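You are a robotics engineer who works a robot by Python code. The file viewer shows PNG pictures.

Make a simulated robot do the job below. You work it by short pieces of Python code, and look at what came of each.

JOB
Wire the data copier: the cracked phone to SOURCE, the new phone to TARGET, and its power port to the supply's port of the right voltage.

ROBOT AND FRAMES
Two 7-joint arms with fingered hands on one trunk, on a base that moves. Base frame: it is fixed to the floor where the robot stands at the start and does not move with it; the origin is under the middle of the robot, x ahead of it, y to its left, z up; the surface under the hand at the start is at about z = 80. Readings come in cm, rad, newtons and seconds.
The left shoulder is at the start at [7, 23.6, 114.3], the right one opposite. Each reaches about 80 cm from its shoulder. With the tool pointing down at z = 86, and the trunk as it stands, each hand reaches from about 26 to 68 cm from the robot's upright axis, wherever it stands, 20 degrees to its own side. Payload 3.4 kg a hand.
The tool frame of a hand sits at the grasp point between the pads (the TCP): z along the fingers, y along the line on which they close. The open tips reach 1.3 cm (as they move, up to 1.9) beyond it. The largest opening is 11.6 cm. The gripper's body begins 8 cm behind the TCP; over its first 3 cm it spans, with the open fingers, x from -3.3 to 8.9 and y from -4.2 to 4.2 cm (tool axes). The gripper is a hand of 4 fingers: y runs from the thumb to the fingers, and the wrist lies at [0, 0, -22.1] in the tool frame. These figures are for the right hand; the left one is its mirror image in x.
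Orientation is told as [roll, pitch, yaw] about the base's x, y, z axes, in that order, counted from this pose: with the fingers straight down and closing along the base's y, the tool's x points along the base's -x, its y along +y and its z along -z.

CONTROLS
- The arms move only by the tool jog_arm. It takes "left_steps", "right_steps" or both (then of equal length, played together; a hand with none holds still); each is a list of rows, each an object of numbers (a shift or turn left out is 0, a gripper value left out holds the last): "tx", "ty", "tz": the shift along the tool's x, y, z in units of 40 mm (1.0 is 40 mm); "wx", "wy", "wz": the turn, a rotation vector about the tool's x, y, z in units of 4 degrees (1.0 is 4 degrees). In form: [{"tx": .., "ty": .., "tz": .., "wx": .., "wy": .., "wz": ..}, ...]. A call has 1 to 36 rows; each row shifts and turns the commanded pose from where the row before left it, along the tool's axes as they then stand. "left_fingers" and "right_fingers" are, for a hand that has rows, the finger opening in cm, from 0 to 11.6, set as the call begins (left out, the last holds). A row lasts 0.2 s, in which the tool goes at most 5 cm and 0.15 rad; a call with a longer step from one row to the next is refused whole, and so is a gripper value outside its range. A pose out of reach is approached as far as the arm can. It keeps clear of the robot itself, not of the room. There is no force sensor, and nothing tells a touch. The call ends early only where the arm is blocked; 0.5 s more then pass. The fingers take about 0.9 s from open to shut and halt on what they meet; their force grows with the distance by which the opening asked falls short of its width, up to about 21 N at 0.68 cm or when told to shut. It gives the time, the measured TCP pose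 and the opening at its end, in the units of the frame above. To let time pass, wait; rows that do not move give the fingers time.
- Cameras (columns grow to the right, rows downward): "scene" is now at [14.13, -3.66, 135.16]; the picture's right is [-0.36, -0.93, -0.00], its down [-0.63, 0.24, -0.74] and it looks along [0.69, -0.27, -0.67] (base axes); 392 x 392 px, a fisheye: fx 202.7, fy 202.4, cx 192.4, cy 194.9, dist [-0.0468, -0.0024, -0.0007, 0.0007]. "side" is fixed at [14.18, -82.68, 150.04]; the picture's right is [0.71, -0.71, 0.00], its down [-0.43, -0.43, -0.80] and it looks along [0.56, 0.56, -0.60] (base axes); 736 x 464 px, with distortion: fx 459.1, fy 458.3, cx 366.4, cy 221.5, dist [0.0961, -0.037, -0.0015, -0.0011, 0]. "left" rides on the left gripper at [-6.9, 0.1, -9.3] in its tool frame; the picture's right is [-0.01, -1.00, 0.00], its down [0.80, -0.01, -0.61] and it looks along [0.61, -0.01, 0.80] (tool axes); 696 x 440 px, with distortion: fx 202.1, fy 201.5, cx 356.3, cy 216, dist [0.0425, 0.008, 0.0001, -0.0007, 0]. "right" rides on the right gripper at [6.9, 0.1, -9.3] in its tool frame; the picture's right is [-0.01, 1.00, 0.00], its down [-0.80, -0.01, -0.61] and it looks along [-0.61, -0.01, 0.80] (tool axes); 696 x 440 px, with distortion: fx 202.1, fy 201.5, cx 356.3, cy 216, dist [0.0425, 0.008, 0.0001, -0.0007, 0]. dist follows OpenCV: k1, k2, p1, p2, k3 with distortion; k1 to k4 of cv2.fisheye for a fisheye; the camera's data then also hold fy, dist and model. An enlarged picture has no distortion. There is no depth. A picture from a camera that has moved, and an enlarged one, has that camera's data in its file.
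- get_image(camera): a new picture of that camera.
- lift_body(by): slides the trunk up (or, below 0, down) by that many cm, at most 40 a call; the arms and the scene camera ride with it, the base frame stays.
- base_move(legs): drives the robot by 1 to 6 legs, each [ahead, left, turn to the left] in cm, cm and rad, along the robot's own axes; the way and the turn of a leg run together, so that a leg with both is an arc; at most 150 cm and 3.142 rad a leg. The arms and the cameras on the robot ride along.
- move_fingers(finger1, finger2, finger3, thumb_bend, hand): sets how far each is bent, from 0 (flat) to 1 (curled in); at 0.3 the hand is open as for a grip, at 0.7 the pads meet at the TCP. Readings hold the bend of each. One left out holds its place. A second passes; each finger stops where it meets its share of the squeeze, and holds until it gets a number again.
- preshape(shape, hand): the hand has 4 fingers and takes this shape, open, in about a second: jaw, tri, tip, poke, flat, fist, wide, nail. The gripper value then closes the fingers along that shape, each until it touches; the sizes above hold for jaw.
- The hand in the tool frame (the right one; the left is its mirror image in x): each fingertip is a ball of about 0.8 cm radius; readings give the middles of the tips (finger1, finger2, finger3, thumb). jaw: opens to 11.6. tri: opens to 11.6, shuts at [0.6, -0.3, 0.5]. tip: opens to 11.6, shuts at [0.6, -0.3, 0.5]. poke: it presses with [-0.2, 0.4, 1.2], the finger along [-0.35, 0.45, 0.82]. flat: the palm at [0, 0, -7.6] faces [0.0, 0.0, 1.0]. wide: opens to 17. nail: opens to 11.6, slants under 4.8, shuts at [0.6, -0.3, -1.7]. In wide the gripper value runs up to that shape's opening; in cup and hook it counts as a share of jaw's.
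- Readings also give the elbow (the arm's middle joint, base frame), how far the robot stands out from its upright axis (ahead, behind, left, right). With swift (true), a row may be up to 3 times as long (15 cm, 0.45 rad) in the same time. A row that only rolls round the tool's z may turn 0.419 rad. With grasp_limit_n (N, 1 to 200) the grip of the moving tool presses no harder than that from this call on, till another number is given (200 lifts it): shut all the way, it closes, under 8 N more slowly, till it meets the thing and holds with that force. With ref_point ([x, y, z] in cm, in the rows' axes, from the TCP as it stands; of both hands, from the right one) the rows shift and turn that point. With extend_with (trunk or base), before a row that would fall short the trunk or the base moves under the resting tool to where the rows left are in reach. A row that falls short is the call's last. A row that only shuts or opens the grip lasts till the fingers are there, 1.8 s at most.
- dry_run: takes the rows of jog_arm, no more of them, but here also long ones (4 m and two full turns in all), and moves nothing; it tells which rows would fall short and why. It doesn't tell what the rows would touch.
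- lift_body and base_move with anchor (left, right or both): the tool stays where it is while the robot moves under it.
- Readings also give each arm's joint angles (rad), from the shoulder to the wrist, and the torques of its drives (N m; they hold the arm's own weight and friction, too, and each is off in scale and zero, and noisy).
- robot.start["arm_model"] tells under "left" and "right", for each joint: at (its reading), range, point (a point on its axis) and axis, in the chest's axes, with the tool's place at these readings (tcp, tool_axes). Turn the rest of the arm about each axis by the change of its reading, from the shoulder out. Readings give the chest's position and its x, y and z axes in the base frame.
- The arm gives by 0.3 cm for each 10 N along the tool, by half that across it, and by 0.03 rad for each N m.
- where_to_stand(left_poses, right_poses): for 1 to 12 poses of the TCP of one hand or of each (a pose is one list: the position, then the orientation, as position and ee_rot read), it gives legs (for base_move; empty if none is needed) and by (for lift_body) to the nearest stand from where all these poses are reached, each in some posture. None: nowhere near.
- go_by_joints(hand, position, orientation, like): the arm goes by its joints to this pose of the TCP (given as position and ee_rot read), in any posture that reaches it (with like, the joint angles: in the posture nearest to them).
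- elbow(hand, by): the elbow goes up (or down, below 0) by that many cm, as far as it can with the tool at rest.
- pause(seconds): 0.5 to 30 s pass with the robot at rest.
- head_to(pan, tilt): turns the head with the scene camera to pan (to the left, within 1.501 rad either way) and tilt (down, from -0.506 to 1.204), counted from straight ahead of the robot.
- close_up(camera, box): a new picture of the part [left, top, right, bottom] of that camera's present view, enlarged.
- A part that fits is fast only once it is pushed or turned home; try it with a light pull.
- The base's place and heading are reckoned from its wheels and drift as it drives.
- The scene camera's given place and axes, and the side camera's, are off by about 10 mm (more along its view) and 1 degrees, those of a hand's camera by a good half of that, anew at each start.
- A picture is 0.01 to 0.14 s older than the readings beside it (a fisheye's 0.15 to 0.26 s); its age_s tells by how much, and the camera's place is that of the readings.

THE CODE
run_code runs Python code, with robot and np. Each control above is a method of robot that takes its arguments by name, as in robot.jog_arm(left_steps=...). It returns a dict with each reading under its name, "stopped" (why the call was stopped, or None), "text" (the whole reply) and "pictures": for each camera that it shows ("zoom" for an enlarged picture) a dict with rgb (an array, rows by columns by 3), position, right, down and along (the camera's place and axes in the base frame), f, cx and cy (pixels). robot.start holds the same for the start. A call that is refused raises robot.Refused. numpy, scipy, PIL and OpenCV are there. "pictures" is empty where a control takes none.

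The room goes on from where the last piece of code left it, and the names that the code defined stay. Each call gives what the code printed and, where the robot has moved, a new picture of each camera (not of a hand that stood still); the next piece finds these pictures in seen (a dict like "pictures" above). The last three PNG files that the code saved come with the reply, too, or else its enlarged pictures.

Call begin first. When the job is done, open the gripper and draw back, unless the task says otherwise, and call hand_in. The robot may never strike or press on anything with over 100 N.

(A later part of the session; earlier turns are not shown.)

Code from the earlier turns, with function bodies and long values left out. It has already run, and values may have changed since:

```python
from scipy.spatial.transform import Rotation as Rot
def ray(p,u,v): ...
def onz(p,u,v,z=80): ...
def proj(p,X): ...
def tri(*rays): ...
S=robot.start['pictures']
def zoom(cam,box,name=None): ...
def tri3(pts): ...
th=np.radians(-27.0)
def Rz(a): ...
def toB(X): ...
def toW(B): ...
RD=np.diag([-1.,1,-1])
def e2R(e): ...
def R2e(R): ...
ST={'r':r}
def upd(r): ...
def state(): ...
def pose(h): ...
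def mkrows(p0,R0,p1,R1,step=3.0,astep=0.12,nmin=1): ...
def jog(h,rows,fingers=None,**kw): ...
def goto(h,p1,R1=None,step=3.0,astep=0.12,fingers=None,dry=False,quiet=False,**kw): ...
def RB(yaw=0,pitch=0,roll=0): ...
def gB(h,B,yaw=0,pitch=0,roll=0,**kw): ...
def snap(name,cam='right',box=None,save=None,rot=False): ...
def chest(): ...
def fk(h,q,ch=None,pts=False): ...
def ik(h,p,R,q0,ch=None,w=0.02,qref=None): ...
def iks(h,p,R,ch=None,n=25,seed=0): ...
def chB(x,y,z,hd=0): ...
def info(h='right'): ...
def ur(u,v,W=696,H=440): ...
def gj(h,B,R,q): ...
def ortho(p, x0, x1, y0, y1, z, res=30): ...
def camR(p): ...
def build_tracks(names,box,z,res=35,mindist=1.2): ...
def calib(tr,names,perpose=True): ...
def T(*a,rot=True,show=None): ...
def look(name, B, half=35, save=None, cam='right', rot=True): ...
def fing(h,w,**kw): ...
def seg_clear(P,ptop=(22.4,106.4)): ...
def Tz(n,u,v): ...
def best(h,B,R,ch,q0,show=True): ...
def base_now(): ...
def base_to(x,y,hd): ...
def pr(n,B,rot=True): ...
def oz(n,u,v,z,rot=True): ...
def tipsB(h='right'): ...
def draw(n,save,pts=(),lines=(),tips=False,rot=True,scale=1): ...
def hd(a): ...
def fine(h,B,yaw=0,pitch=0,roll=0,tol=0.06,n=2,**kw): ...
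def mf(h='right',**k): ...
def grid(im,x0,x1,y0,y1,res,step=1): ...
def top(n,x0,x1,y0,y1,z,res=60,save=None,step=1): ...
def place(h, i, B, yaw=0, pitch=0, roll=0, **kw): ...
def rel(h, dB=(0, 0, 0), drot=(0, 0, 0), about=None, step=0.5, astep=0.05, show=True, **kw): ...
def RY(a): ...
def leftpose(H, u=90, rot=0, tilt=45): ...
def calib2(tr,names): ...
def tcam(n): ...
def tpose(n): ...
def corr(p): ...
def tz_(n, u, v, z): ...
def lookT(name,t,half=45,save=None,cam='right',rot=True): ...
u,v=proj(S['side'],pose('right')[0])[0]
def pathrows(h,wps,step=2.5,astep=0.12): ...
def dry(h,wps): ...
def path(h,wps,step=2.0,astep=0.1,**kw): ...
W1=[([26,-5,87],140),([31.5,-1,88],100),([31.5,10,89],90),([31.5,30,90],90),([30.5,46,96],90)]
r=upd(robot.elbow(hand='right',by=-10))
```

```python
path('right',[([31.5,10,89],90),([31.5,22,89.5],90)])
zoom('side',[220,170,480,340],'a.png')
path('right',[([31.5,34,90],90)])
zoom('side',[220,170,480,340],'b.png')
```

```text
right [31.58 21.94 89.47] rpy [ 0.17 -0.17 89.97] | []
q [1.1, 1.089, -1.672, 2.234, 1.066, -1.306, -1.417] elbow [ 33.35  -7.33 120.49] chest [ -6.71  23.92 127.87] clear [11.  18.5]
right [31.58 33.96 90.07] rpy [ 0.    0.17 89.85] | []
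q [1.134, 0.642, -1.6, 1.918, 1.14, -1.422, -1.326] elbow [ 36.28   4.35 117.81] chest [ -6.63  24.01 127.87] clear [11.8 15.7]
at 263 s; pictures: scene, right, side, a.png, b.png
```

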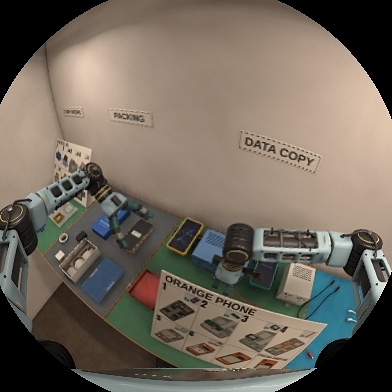

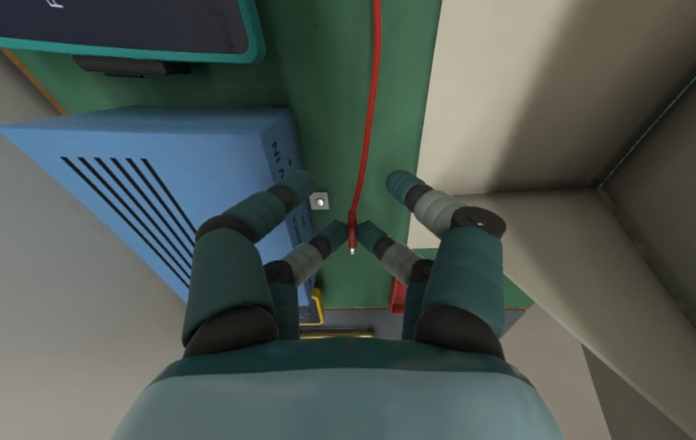

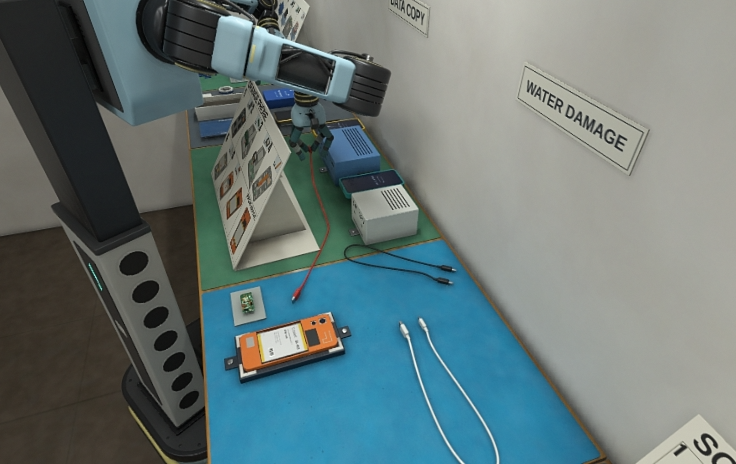

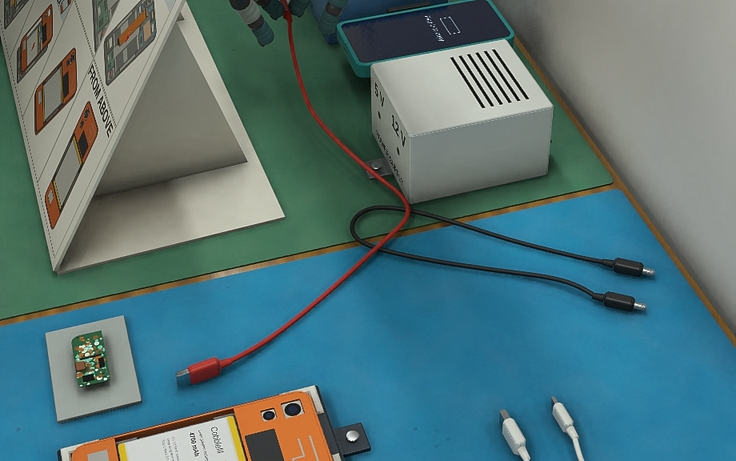

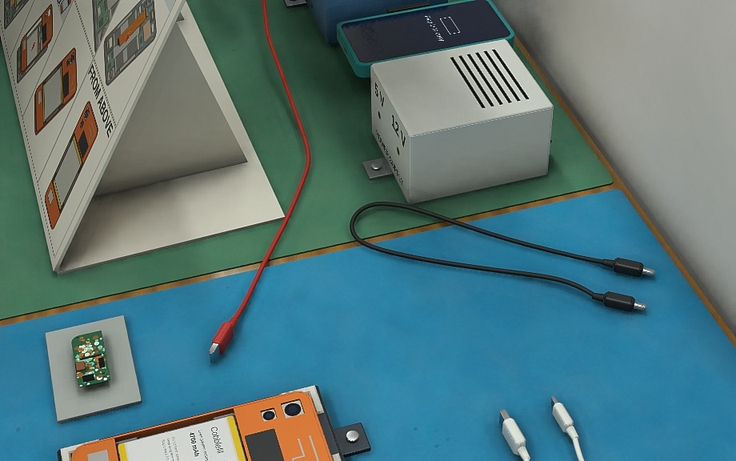

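```python
path('right',[([31,46,96.4],90)],step=1.5)
zoom('side',[220,170,480,340],'a.png')
state()
lookT('g3',[-1.9,0,0.5],35,'b.png')
p,R=pose('right'); tipB=toB(p+R@np.array([-3.6,0,0.6])); print(tipB)
look('g3l',tipB,35,'c.png',cam='left')
```

```text
right [30.94 46.09 96.43] rpy [ 0.   -0.4  89.97] | []
q [1.253, 0.241, -1.489, 1.562, 1.258, -1.564, -1.332] elbow [ 35.17  15.43 119.58] chest [ -6.62  24.08 127.85] clear [15.9 16.7]
[30.94 49.68 95.86]
at 267 s; pictures: scene, right, side, a.png, b.png, c.png
```

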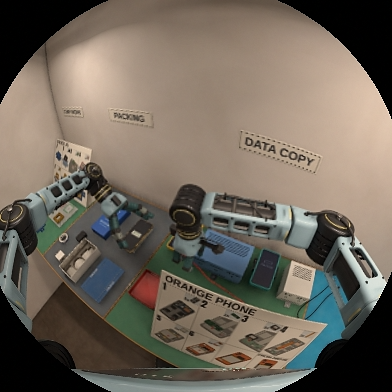

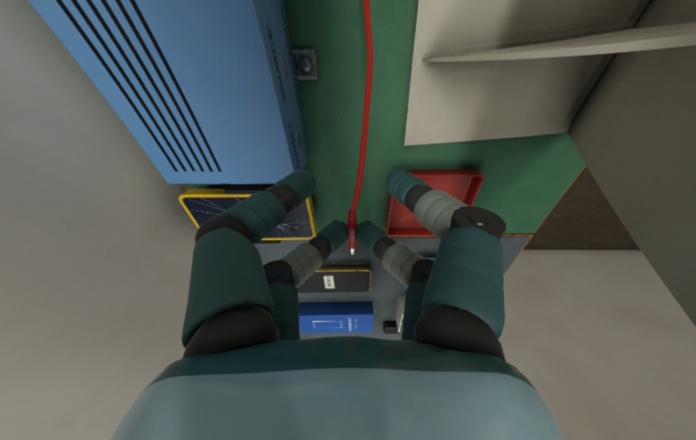

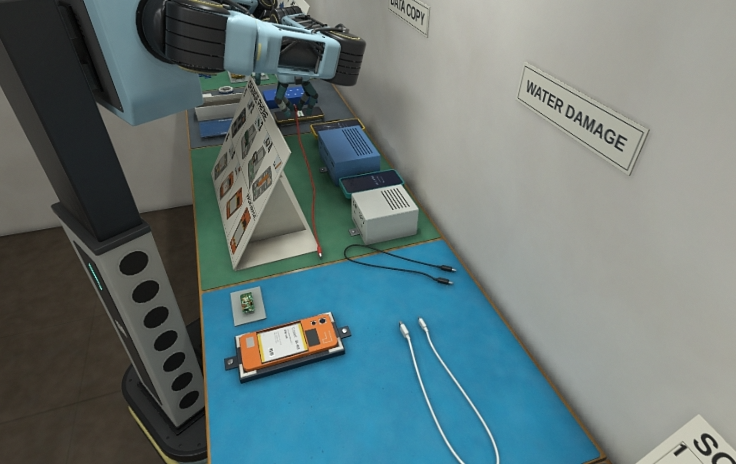

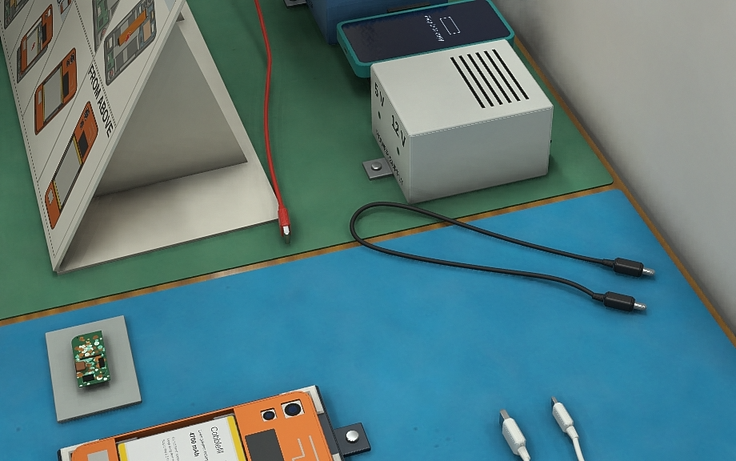

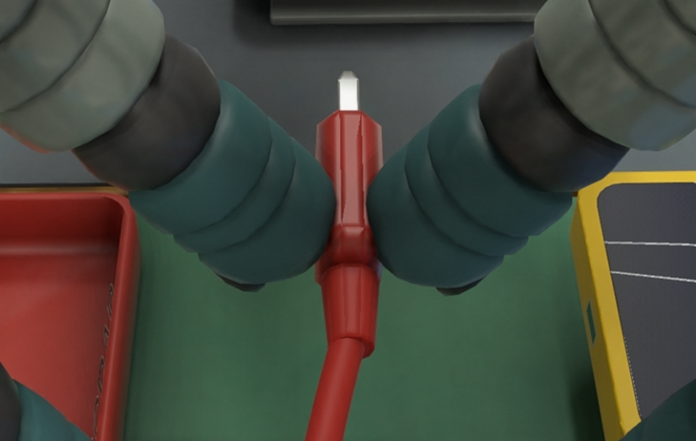

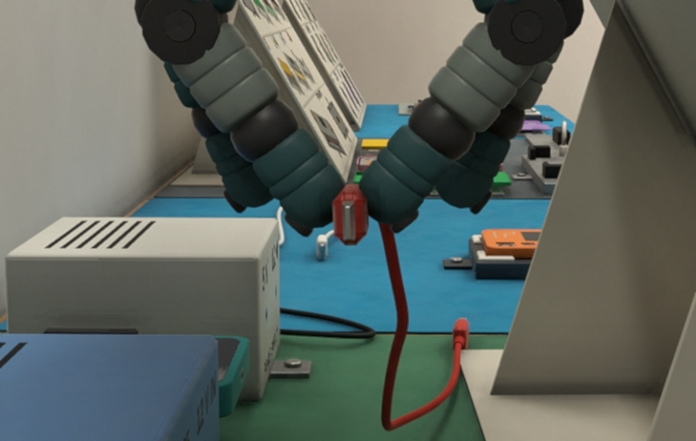

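```python
nose=T(('g3',348,71),('g3l',350,201),show='nose top')
T(('g3',349,110),('g3l',350,189),show='body front top')
print(tipsB())
tipc=nose+[0,-0.2,-0.39]
mf('left',finger1=0.55,finger2=0.63,finger3=0.63,thumb_bend=0.55)
p,R=leftpose(tipc+[0,2.5,0]); dry('left',[(toB(leftpose(tipc)[0]),R)])
goto('left',p,R,step=1.5); goto('left',p,R); info('left'); state()
look('h1',tipc,45,None); draw('h1','a.png',tips='left')
look('h1l',tipc,45,None,cam='left'); draw('h1l','b.png',tips='left')
```

```text
nose top [30.93 49.97 96.34] [0.07 0.07]
body front top [30.94 49.16 96.48] [0.05 0.05]
[[28.07 44.12 95.94]
 [30.1  47.95 96.09]
 [31.94 48.02 96.02]
 [33.74 44.14 95.91]]
[0.53, 0.62, 0.62, 0.55] [[-1.92, 3.25, 0.62], [1.95, 1.9, 0.55], [1.92, -1.89, 0.49], [-1.96, -2.99, 0.52]]
every row is in reach
left at B [31.01 53.72 94.76] err [-0.02 -0.22 -0.16] ang err 0.17 deg w 4.48
left at B [30.91 53.97 94.89] err [-0.    0.05 -0.03] ang err 0.61 deg w 4.48
q [1.358, 0.586, -1.792, 1.196, -0.777, 1.213, -0.175] elbow [  2.41  70.27 122.27] chest [ -6.62  24.05 127.85] clear [22.3 31.8]
at 272 s; pictures: scene, left, side, a.png, b.png
```

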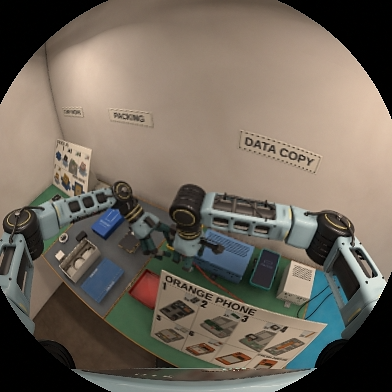

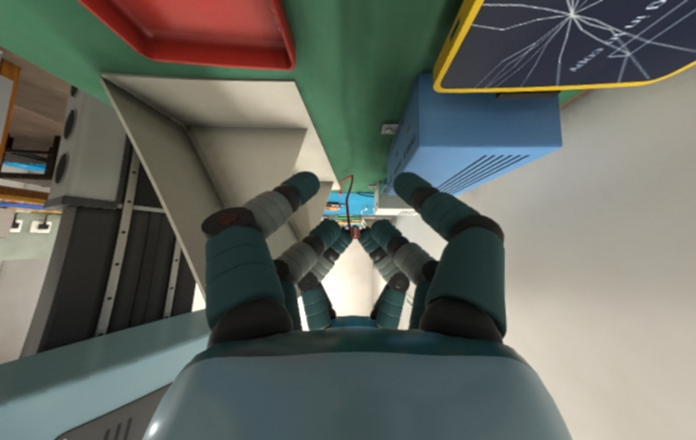

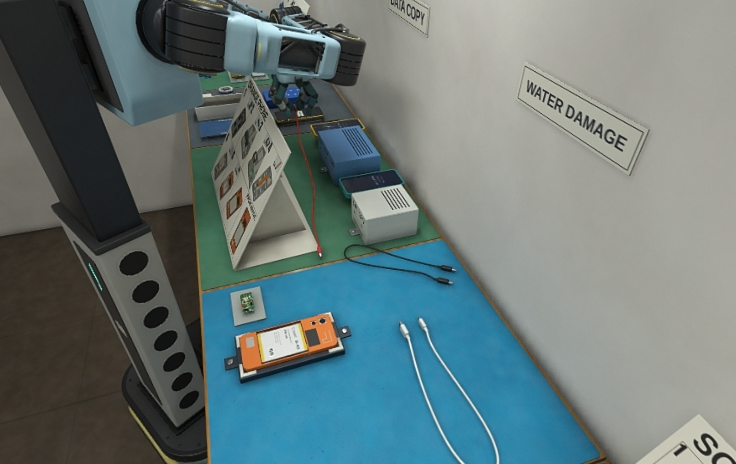

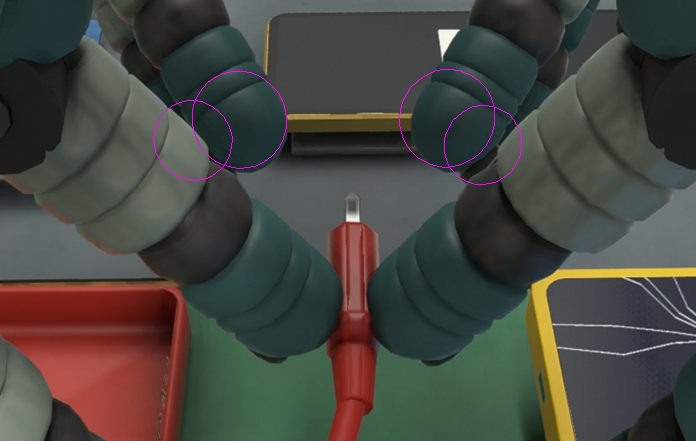

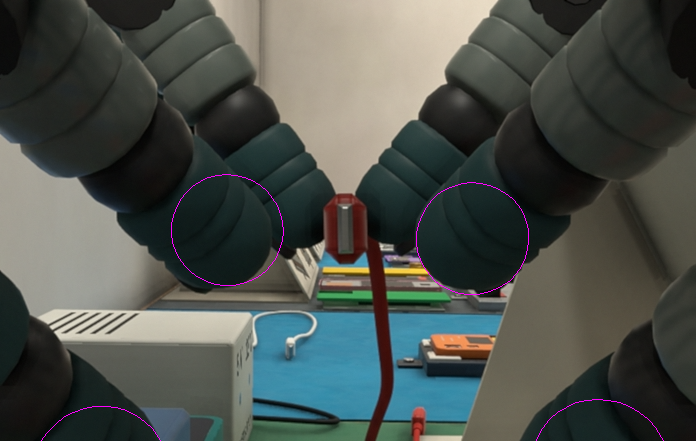

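```python
def midtip(h): return tipsB(h)[1:3].mean(0)
print(midtip('left'))
rel('left',[0,-2.5,0.1],step=0.6); state(); print(midtip('left'))
look('h2',tipc,35,None); draw('h2','a.png',tips='left')
look('h2l',tipc,35,None,cam='left'); draw('h2l','b.png',tips='left')
```

```text
[30.91 52.3  95.85]
left [30.98 51.45 95.1 ] rpy [ 0.92 44.98 90.54] w 4.48
[30.96 49.77 96.08]
at 274 s; pictures: scene, left, side, a.png, b.png
```

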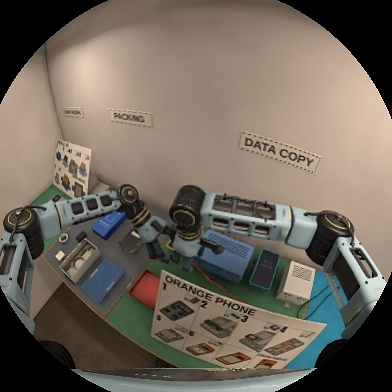

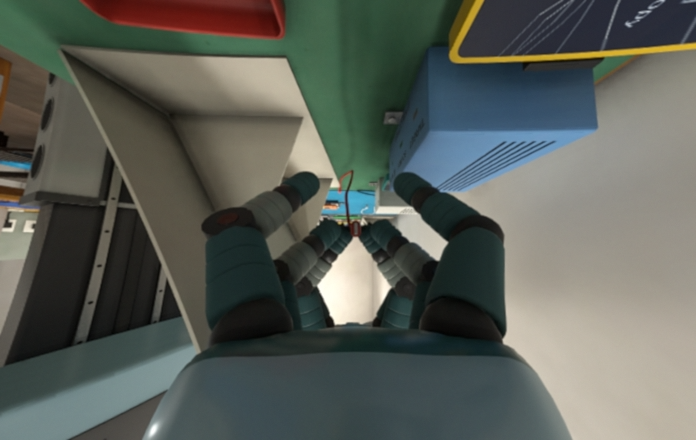

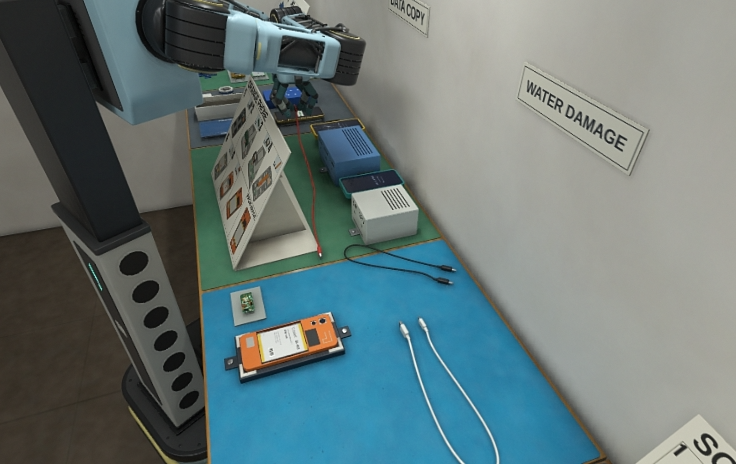

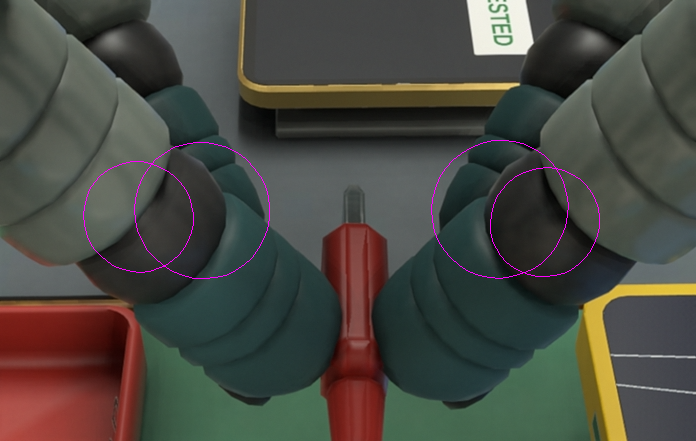

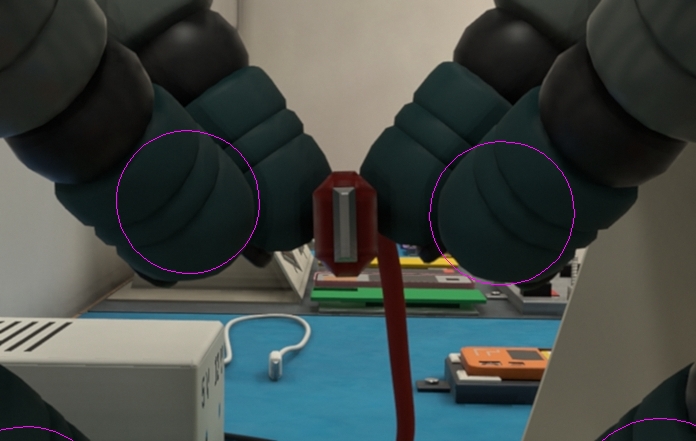

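```python
rel('left',[0,-0.1,-0.3],step=0.6)
mf('left',finger2=0.77,finger3=0.77); state()
look('h3',tipc,35,None); draw('h3','a.png',tips='left')
look('h3l',tipc,35,None,cam='left'); draw('h3l','b.png',tips='left')
print(tipsB('left'),tipsB('right'))
```

```text
left [30.94 51.55 94.73] rpy [ 0.86 44.98 90.54] w 4.48
[0.55, 0.71, 0.71, 0.55] [[-1.88, 3.01, 0.43], [1.92, 0.68, 0.1], [1.84, -0.67, 0.16], [-1.96, -2.99, 0.52]]
[[27.92 52.62 93.13]
 [30.27 50.16 96.02]
 [31.62 50.17 95.91]
 [33.91 52.61 92.95]] [[28.17 44.11 95.99]
 [30.2  47.94 96.14]
 [32.04 48.01 96.07]
 [33.84 44.13 95.96]]
at 276 s; pictures: scene, side, a.png, b.png
```

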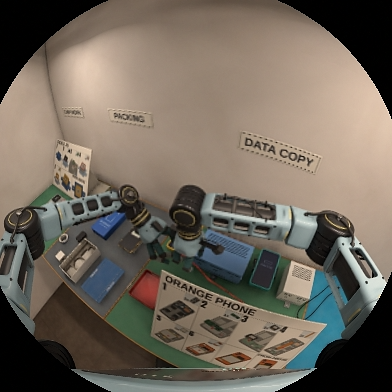

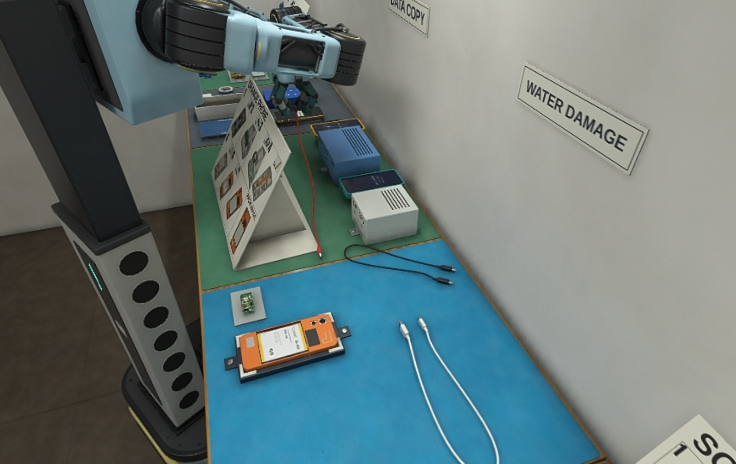

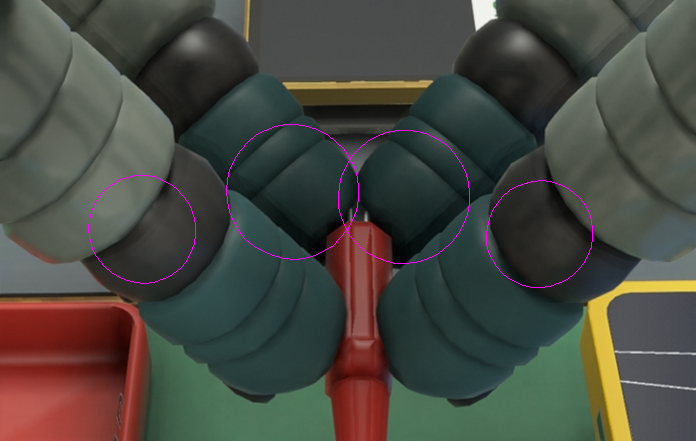

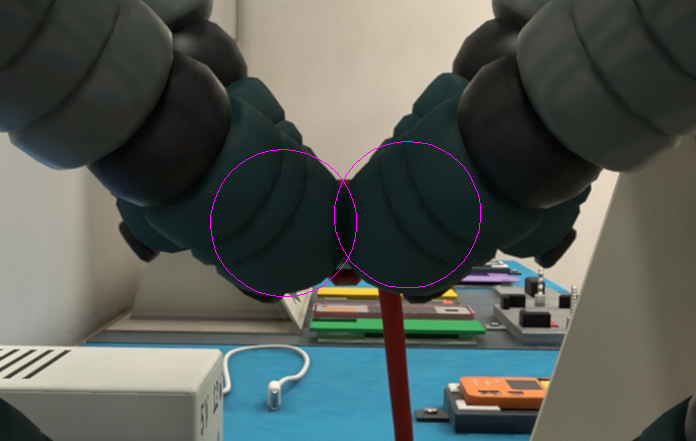

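```python
mf('left',finger2=0.65,finger3=0.65)
rel('left',[0,-0.45,-0.08],step=0.6)
mf('left',finger2=0.77,finger3=0.77); state()
look('h3',tipc,35,None); draw('h3','a.png',tips='left')
look('h3l',tipc,35,None,cam='left'); draw('h3l','b.png',tips='left')
print(tipsB('left'),tipsB('right'))
```

```text
[0.55, 0.65, 0.65, 0.55] [[-1.88, 3.01, 0.43], [1.96, 1.52, 0.45], [1.93, -1.51, 0.35], [-1.96, -2.99, 0.52]]
left [30.88 50.84 94.79] rpy [ 0.86 44.98 90.54] w 4.48
[0.55, 0.7, 0.69, 0.55] [[-1.88, 3.01, 0.43], [1.92, 0.95, 0.33], [1.95, -1.13, 0.34], [-1.96, -2.99, 0.52]]
[[28.   51.87 93.09]
 [30.08 49.24 95.81]
 [32.16 49.21 95.8 ]
 [33.99 51.86 92.9 ]] [[28.02 44.09 96.08]
 [30.01 47.97 96.38]
 [31.75 47.96 96.29]
 [33.69 44.12 96.06]]
at 280 s; pictures: scene, left, side, a.png, b.png
```

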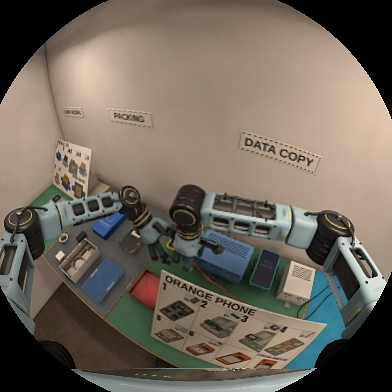

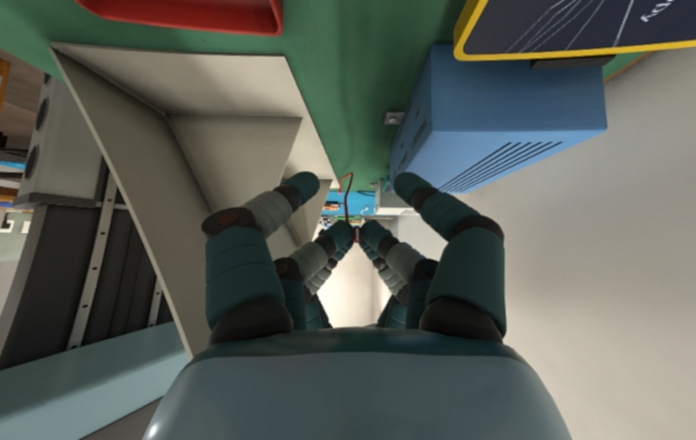

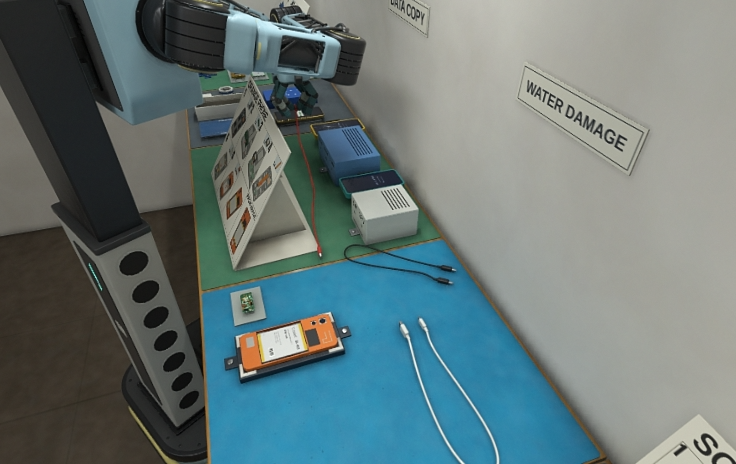

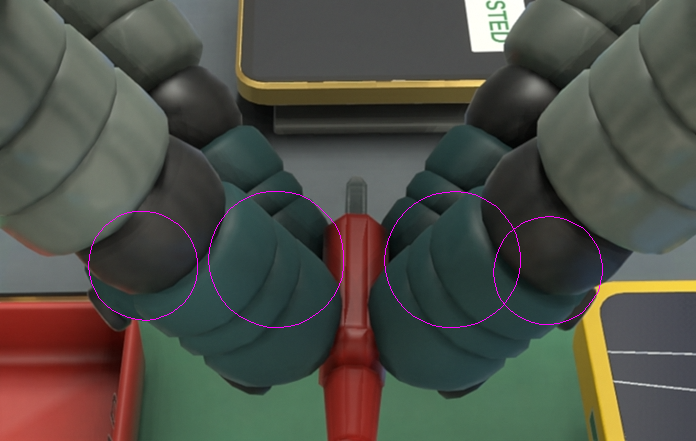

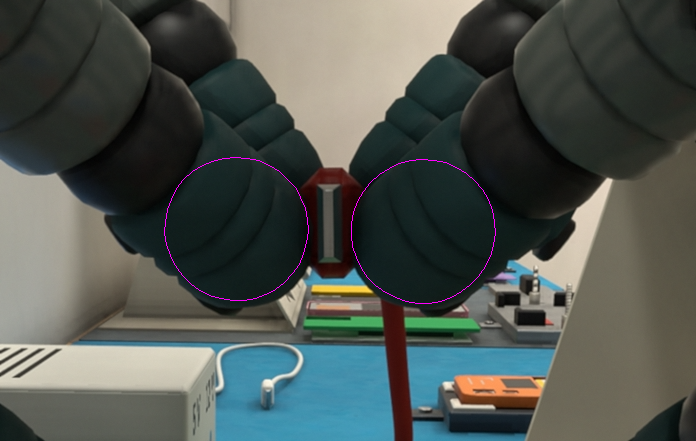

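```python
mf('left',finger2=0.66,finger3=0.66)
rel('left',[0,0.35,0.0],step=0.6); state()
look('h4',tipc,35,None); draw('h4','c.png',tips='left')
mf('left',finger2=0.77,finger3=0.77); state()
look('h3',tipc,35,None); draw('h3','a.png',tips='left')
look('h3l',tipc,35,None,cam='left'); draw('h3l','b.png',tips='left')
print(tipsB('left'),tipsB('right'))
```

```text
[0.55, 0.65, 0.66, 0.55] [[-1.88, 3.01, 0.43], [1.89, 1.51, 0.37], [1.9, -1.4, 0.49], [-1.96, -2.99, 0.52]]
left [30.9  51.16 94.79] rpy [ 0.86 44.92 90.6 ] w 4.48
[0.55, 0.7, 0.69, 0.55] [[-1.88, 3.01, 0.43], [1.9, 0.86, 0.37], [1.96, -0.99, 0.41], [-1.96, -2.99, 0.52]]
[[27.87 52.17 93.17]
 [30.05 49.53 95.85]
 [31.91 49.46 95.85]
 [33.87 52.18 92.99]] [[28.04 44.1  95.95]
 [30.04 47.99 96.25]
 [31.94 47.99 96.  ]
 [33.71 44.13 95.91]]
at 284 s; pictures: scene, side, c.png, a.png, b.png
```

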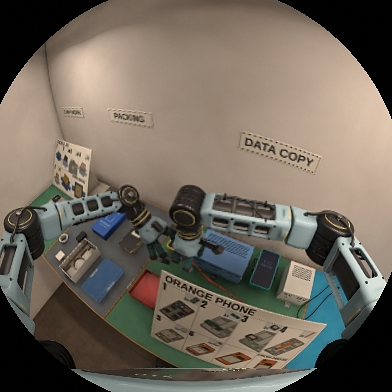

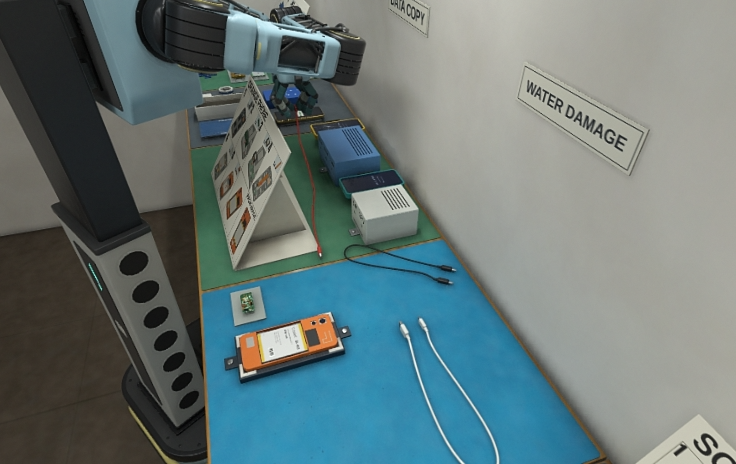

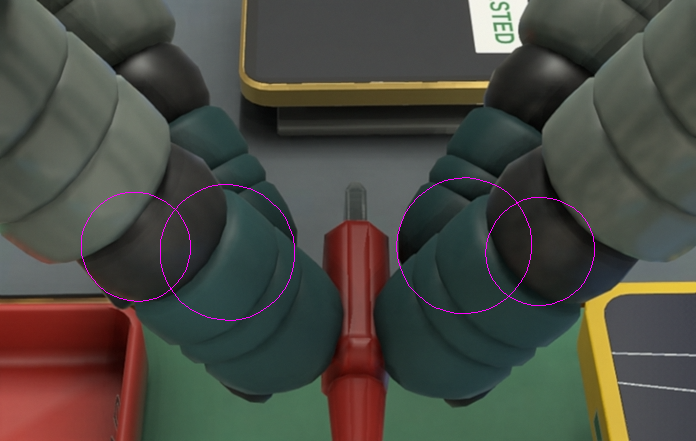

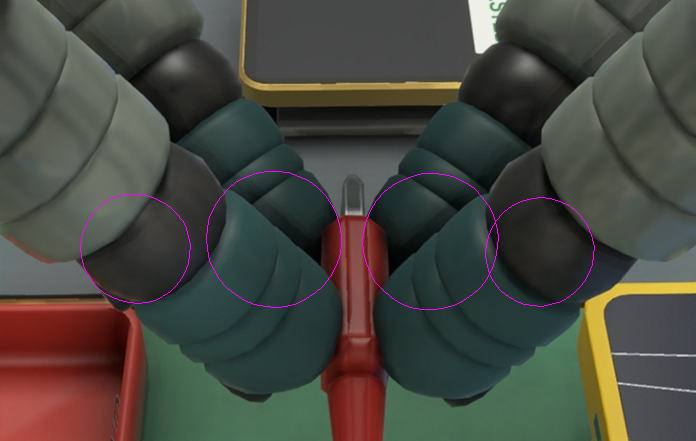

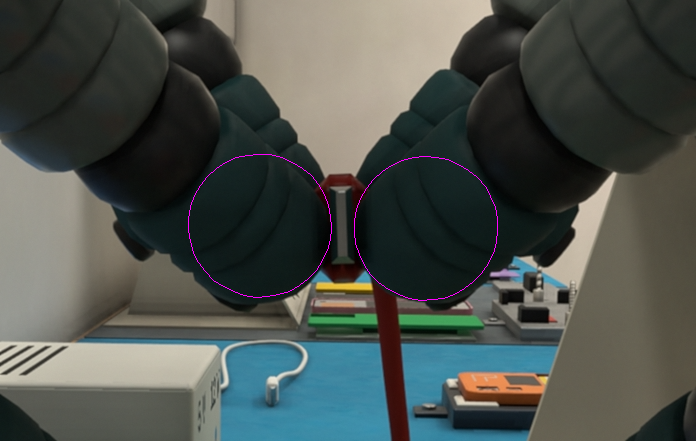

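```python
mf('left',finger2=0.66,finger3=0.66)
rel('left',[0,0.2,0.0],step=0.6); state()
mf('left',finger2=0.78,finger3=0.78); state()
look('h3',tipc,35,None); draw('h3','a.png',tips='left')
look('h3l',tipc,35,None,cam='left'); draw('h3l','b.png',tips='left')
print(tipsB('left'),tipsB('right'))
```

```text
[0.55, 0.66, 0.66, 0.55] [[-1.88, 3.01, 0.43], [1.84, 1.42, 0.42], [1.96, -1.5, 0.39], [-1.96, -2.99, 0.52]]
left [30.92 51.48 94.85] rpy [ 0.69 44.86 90.6 ] w 4.48
[0.55, 0.71, 0.71, 0.55] [[-1.88, 3.01, 0.43], [1.9, 0.68, 0.22], [1.93, -0.72, 0.1], [-1.96, -2.99, 0.52]]
[[27.9  52.51 93.23]
 [30.26 49.99 96.03]
 [31.66 50.05 96.12]
 [33.9  52.52 93.06]] [[28.05 44.08 95.94]
 [30.05 47.96 96.24]
 [31.95 47.96 96.  ]
 [33.72 44.09 95.92]]
at 287 s; pictures: scene, side, a.png, b.png
```

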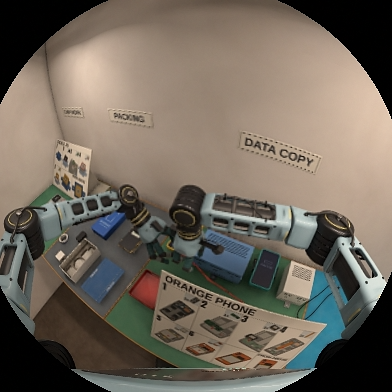

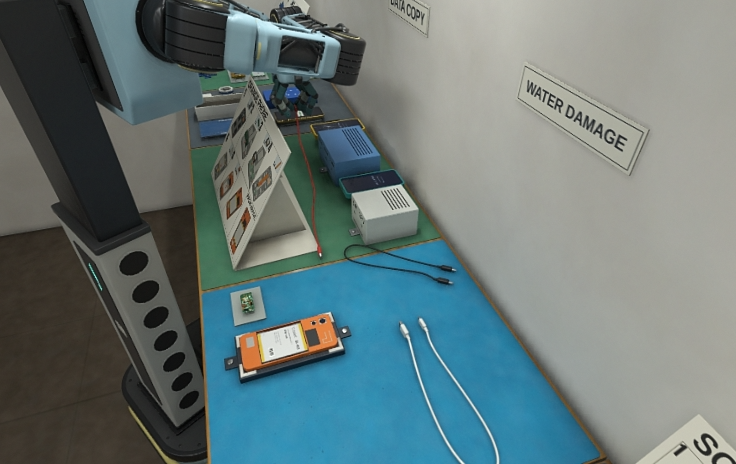

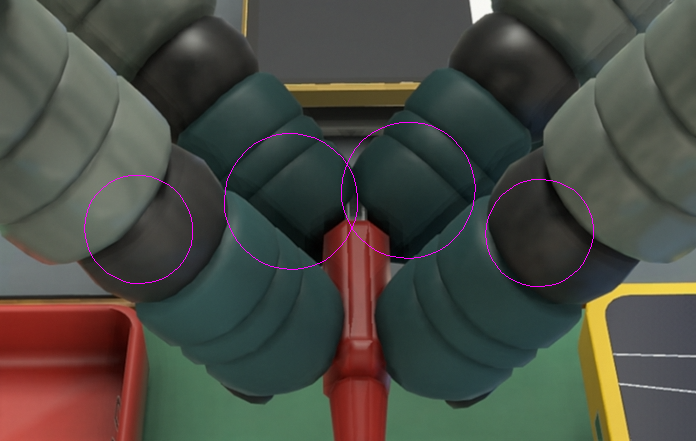

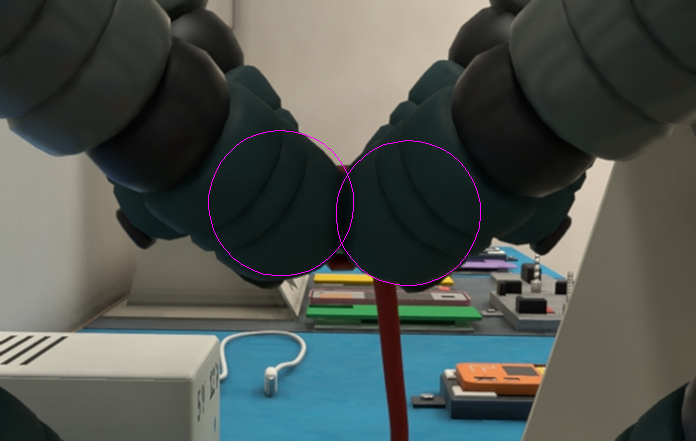

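```python
mf('left',finger2=0.66,finger3=0.66)
rel('left',[0,-0.14,-0.05],step=0.6); state()
mf('left',finger2=0.78,finger3=0.78); state()
look('h3',tipc,35,None); draw('h3','a.png',tips='left')
look('h3l',tipc,35,None,cam='left'); draw('h3l','b.png',tips='left')
print(tipsB('left'),tipsB('right'))
```

```text
[0.55, 0.66, 0.66, 0.55] [[-1.88, 3.01, 0.43], [1.94, 1.46, 0.5], [1.92, -1.39, 0.44], [-1.96, -2.99, 0.52]]
left [30.92 51.48 94.84] rpy [ 0.69 44.86 90.6 ] w 4.48
[0.55, 0.71, 0.72, 0.55] [[-1.88, 3.01, 0.43], [1.9, 0.68, 0.2], [2.01, -0.54, 0.1], [-1.96, -2.99, 0.52]]
[[27.97 52.45 93.22]
 [30.32 49.94 96.03]
 [31.55 49.93 96.17]
 [33.96 52.45 93.05]] [[28.05 44.07 95.95]
 [30.05 47.95 96.24]
 [31.95 47.95 95.99]
 [33.72 44.08 95.92]]
at 291 s; pictures: scene, side, a.png, b.png
```

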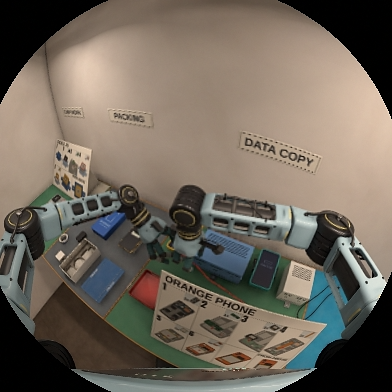

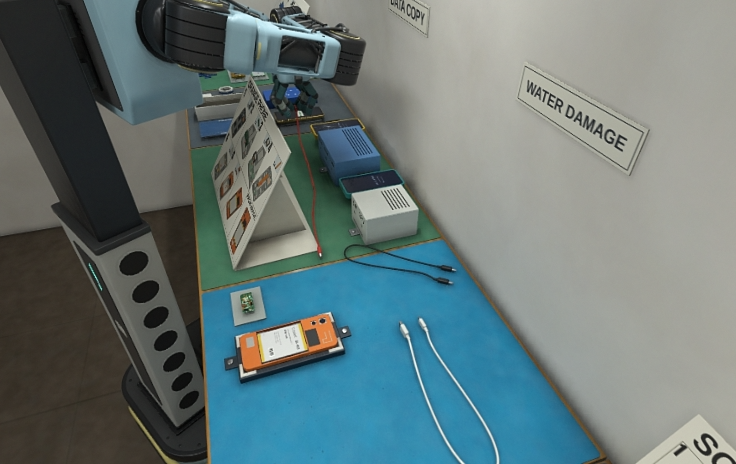

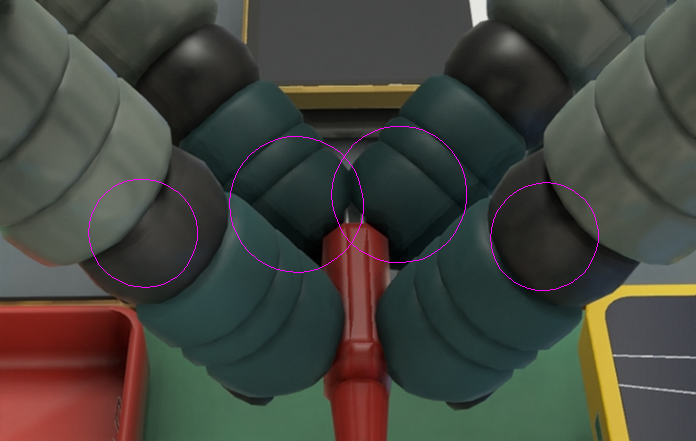

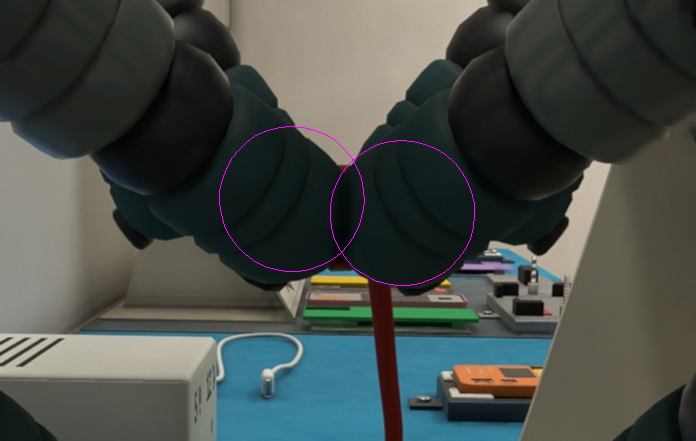

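```python
mf('left',finger2=0.66,finger3=0.66)
rel('left',[0,-0.17,-0.05],step=0.6); state()
mf('left',finger2=0.78,finger3=0.78); state()
look('h3',tipc,35,None); draw('h3','a.png',tips='left')
look('h3l',tipc,35,None,cam='left'); draw('h3l','b.png',tips='left')
print(tipsB('left'),tipsB('right'))
```

```text
[0.55, 0.66, 0.66, 0.55] [[-1.88, 3.01, 0.43], [1.91, 1.44, 0.34], [1.93, -1.39, 0.38], [-1.96, -2.99, 0.52]]
left [30.95 51.26 94.64] rpy [ 0.69 44.86 90.6 ] w 4.48
[0.55, 0.69, 0.7, 0.55] [[-1.88, 3.01, 0.43], [1.89, 0.95, 0.31], [1.88, -0.89, 0.31], [-1.96, -2.99, 0.52]]
[[27.93 52.26 93.03]
 [30.02 49.67 95.75]
 [31.86 49.68 95.73]
 [33.93 52.25 92.85]] [[28.05 44.09 95.95]
 [30.04 47.98 96.25]
 [31.94 47.98 95.99]
 [33.72 44.12 95.91]]
at 294 s; pictures: scene, side, a.png, b.png
```

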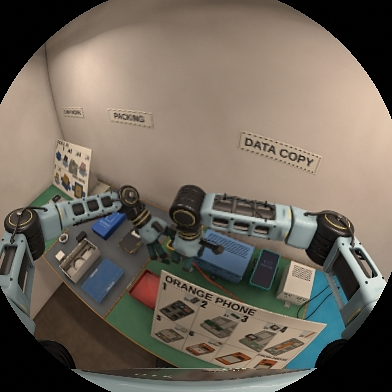

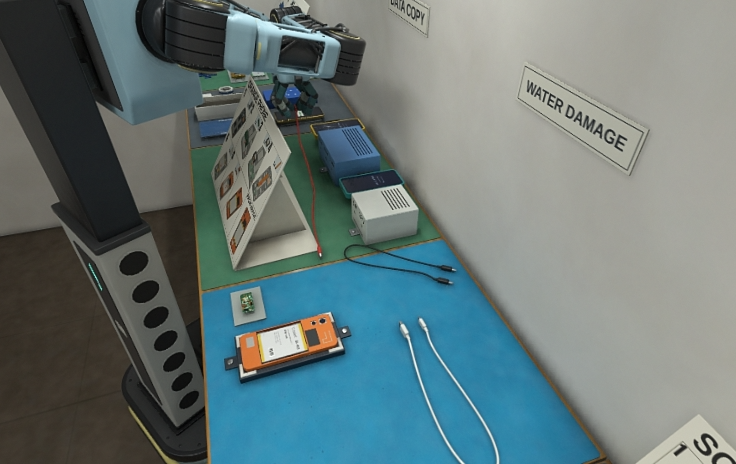

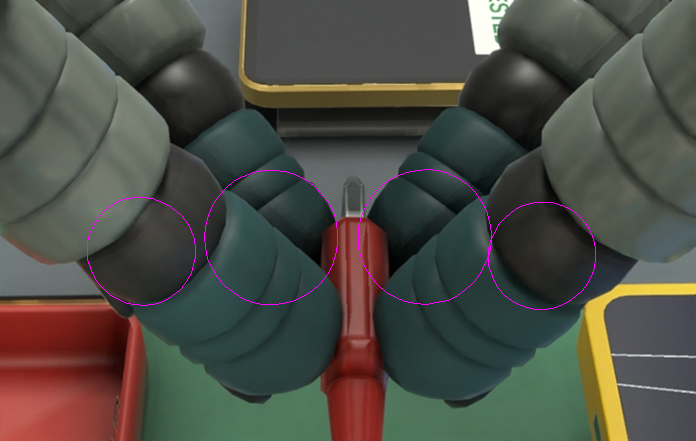

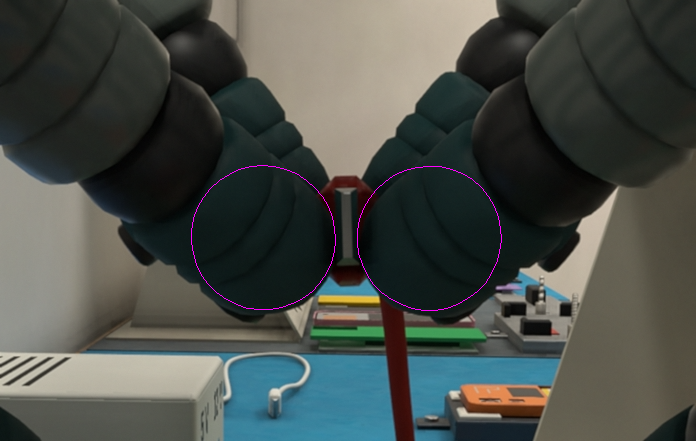

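```python
mf('right',finger2=0.665,finger3=0.665); state()
print(ST['r']['left_fingertips'])
look('h5',tipc+[0,-1,0],35,'a.png')
look('h5l',tipc,35,'b.png',cam='left')
```

```text
[0.56, 0.66, 0.66, 0.56] [[1.97, 2.87, 0.48], [-1.87, 1.41, 0.52], [-1.91, -1.44, 0.43], [1.94, -2.8, 0.51]]
[[-1.88, 3.01, 0.43], [1.89, 0.95, 0.31], [1.88, -0.89, 0.31], [-1.96, -2.99, 0.52]]
at 296 s; pictures: scene, side, a.png, b.png
```

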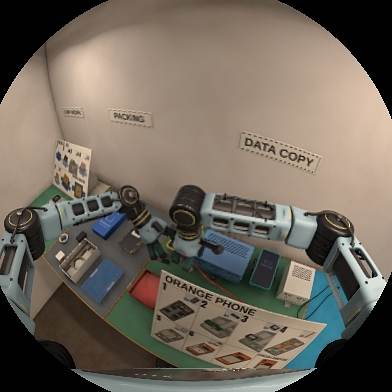

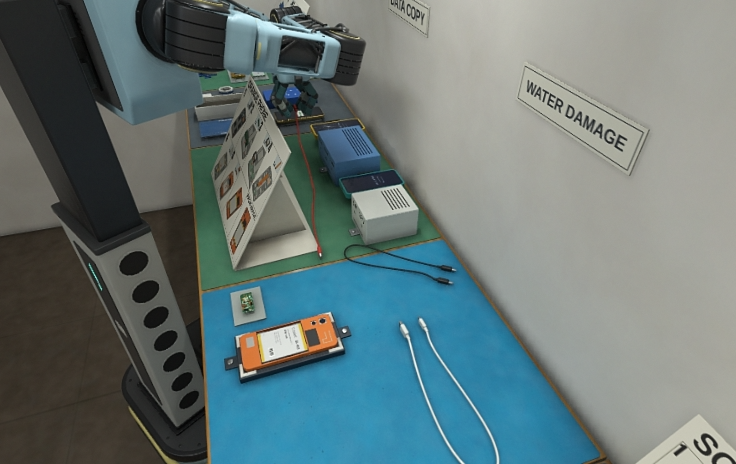

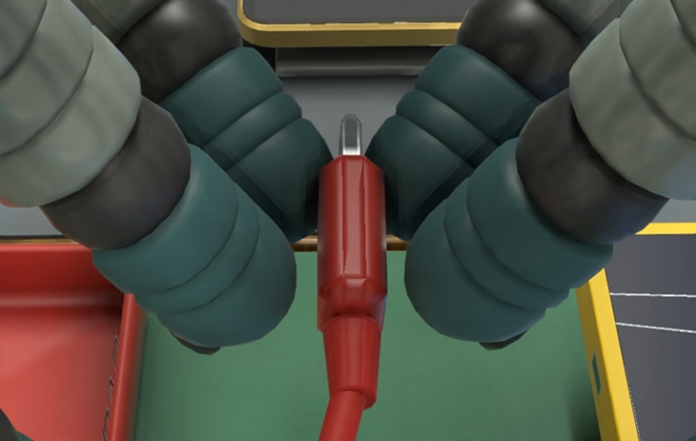

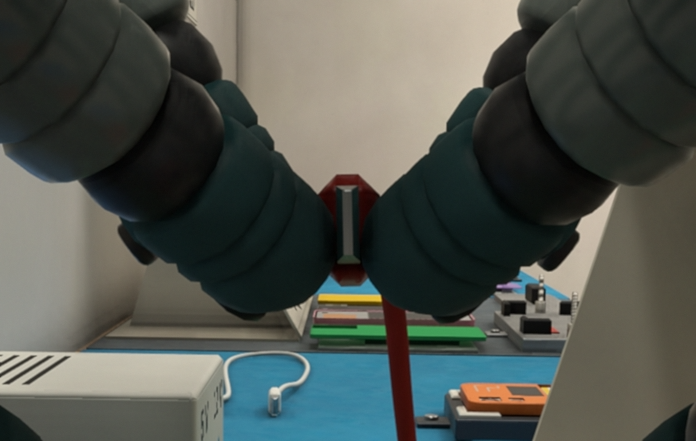

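```python
mf('right',finger2=0.6,finger3=0.6)
rel('right',[0,-0.8,0])
piv=np.array([1.89,0.03,0.31])
p,R=pose('left');dR=Rot.from_rotvec(Rz(th)@np.radians([0,-90,0])).as_matrix()
def arcrows(h,drot,about,astep=0.08):
    # exact rotation about a tool point, in small rows
    p,R=pose(h);rv=Rz(th)@np.radians(drot);n=int(np.ceil(np.linalg.norm(rv)/astep));c=p+R@about;rows=[]
    p0,R0_=p,R
    for i in range(1,n+1):
        R1=Rot.from_rotvec(rv*i/n).as_matrix()@R;p1=c-R1@about
        rows+=mkrows(p0,R0_,p1,R1,5,0.15);p0,R0_=p1,R1
    return rows
rows=arcrows('left',[0,-90,0],piv)
print(robot.dry_run(left_steps=rows)['text'])
r=jog('left',rows[:len(rows)//2]); info('left')
look('h6',tipc+[0,-1,0],45,'a.png')
r=jog('left',rows[len(rows)//2:]); info('left'); state()
look('h7',tipc+[0,-1,0],35,'b.png')
look('h7l',tipc,45,'c.png',cam='left')
print(tipsB('left'),tipsB('right'))
```

```text
[0.56, 0.6, 0.6, 0.56] [[1.97, 2.87, 0.48], [-1.86, 2.32, 0.49], [-1.84, -2.18, 0.45], [1.94, -2.8, 0.51]]
right [30.87 45.16 96.46] rpy [ 0.11 -0.4  89.97] w 4.13
every row is in reach
left fingertips at the last pose, as now bent (base frame): [[91.3, 18.3, 92.7], [87.6, 17.2, 94.7], [87.7, 17.2, 96.6], [91.3, 18.2, 98.7]]
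q [1.025, 0.894, -1.546, 1.644, -0.796, 0.593, -0.824] elbow [ -6.98  72.85 117.98] chest [ -6.69  24.05 128.15] clear [18.  36.2]
q [0.365, 0.728, -0.908, 1.463, -0.403, 0.77, -2.075] elbow [-11.68  67.11 108.28] chest [ -6.69  23.97 127.99] clear [21.2 35.3]
[[33.71 52.21 92.65]
 [30.85 49.73 95.13]
 [30.91 49.83 96.11]
 [33.89 52.26 98.64]] [[27.98 43.22 95.97]
 [28.54 47.05 95.98]
 [33.04 47.02 96.02]
 [33.66 43.24 95.94]]
at 304 s; pictures: scene, right, left, side, a.png, b.png, c.png
```

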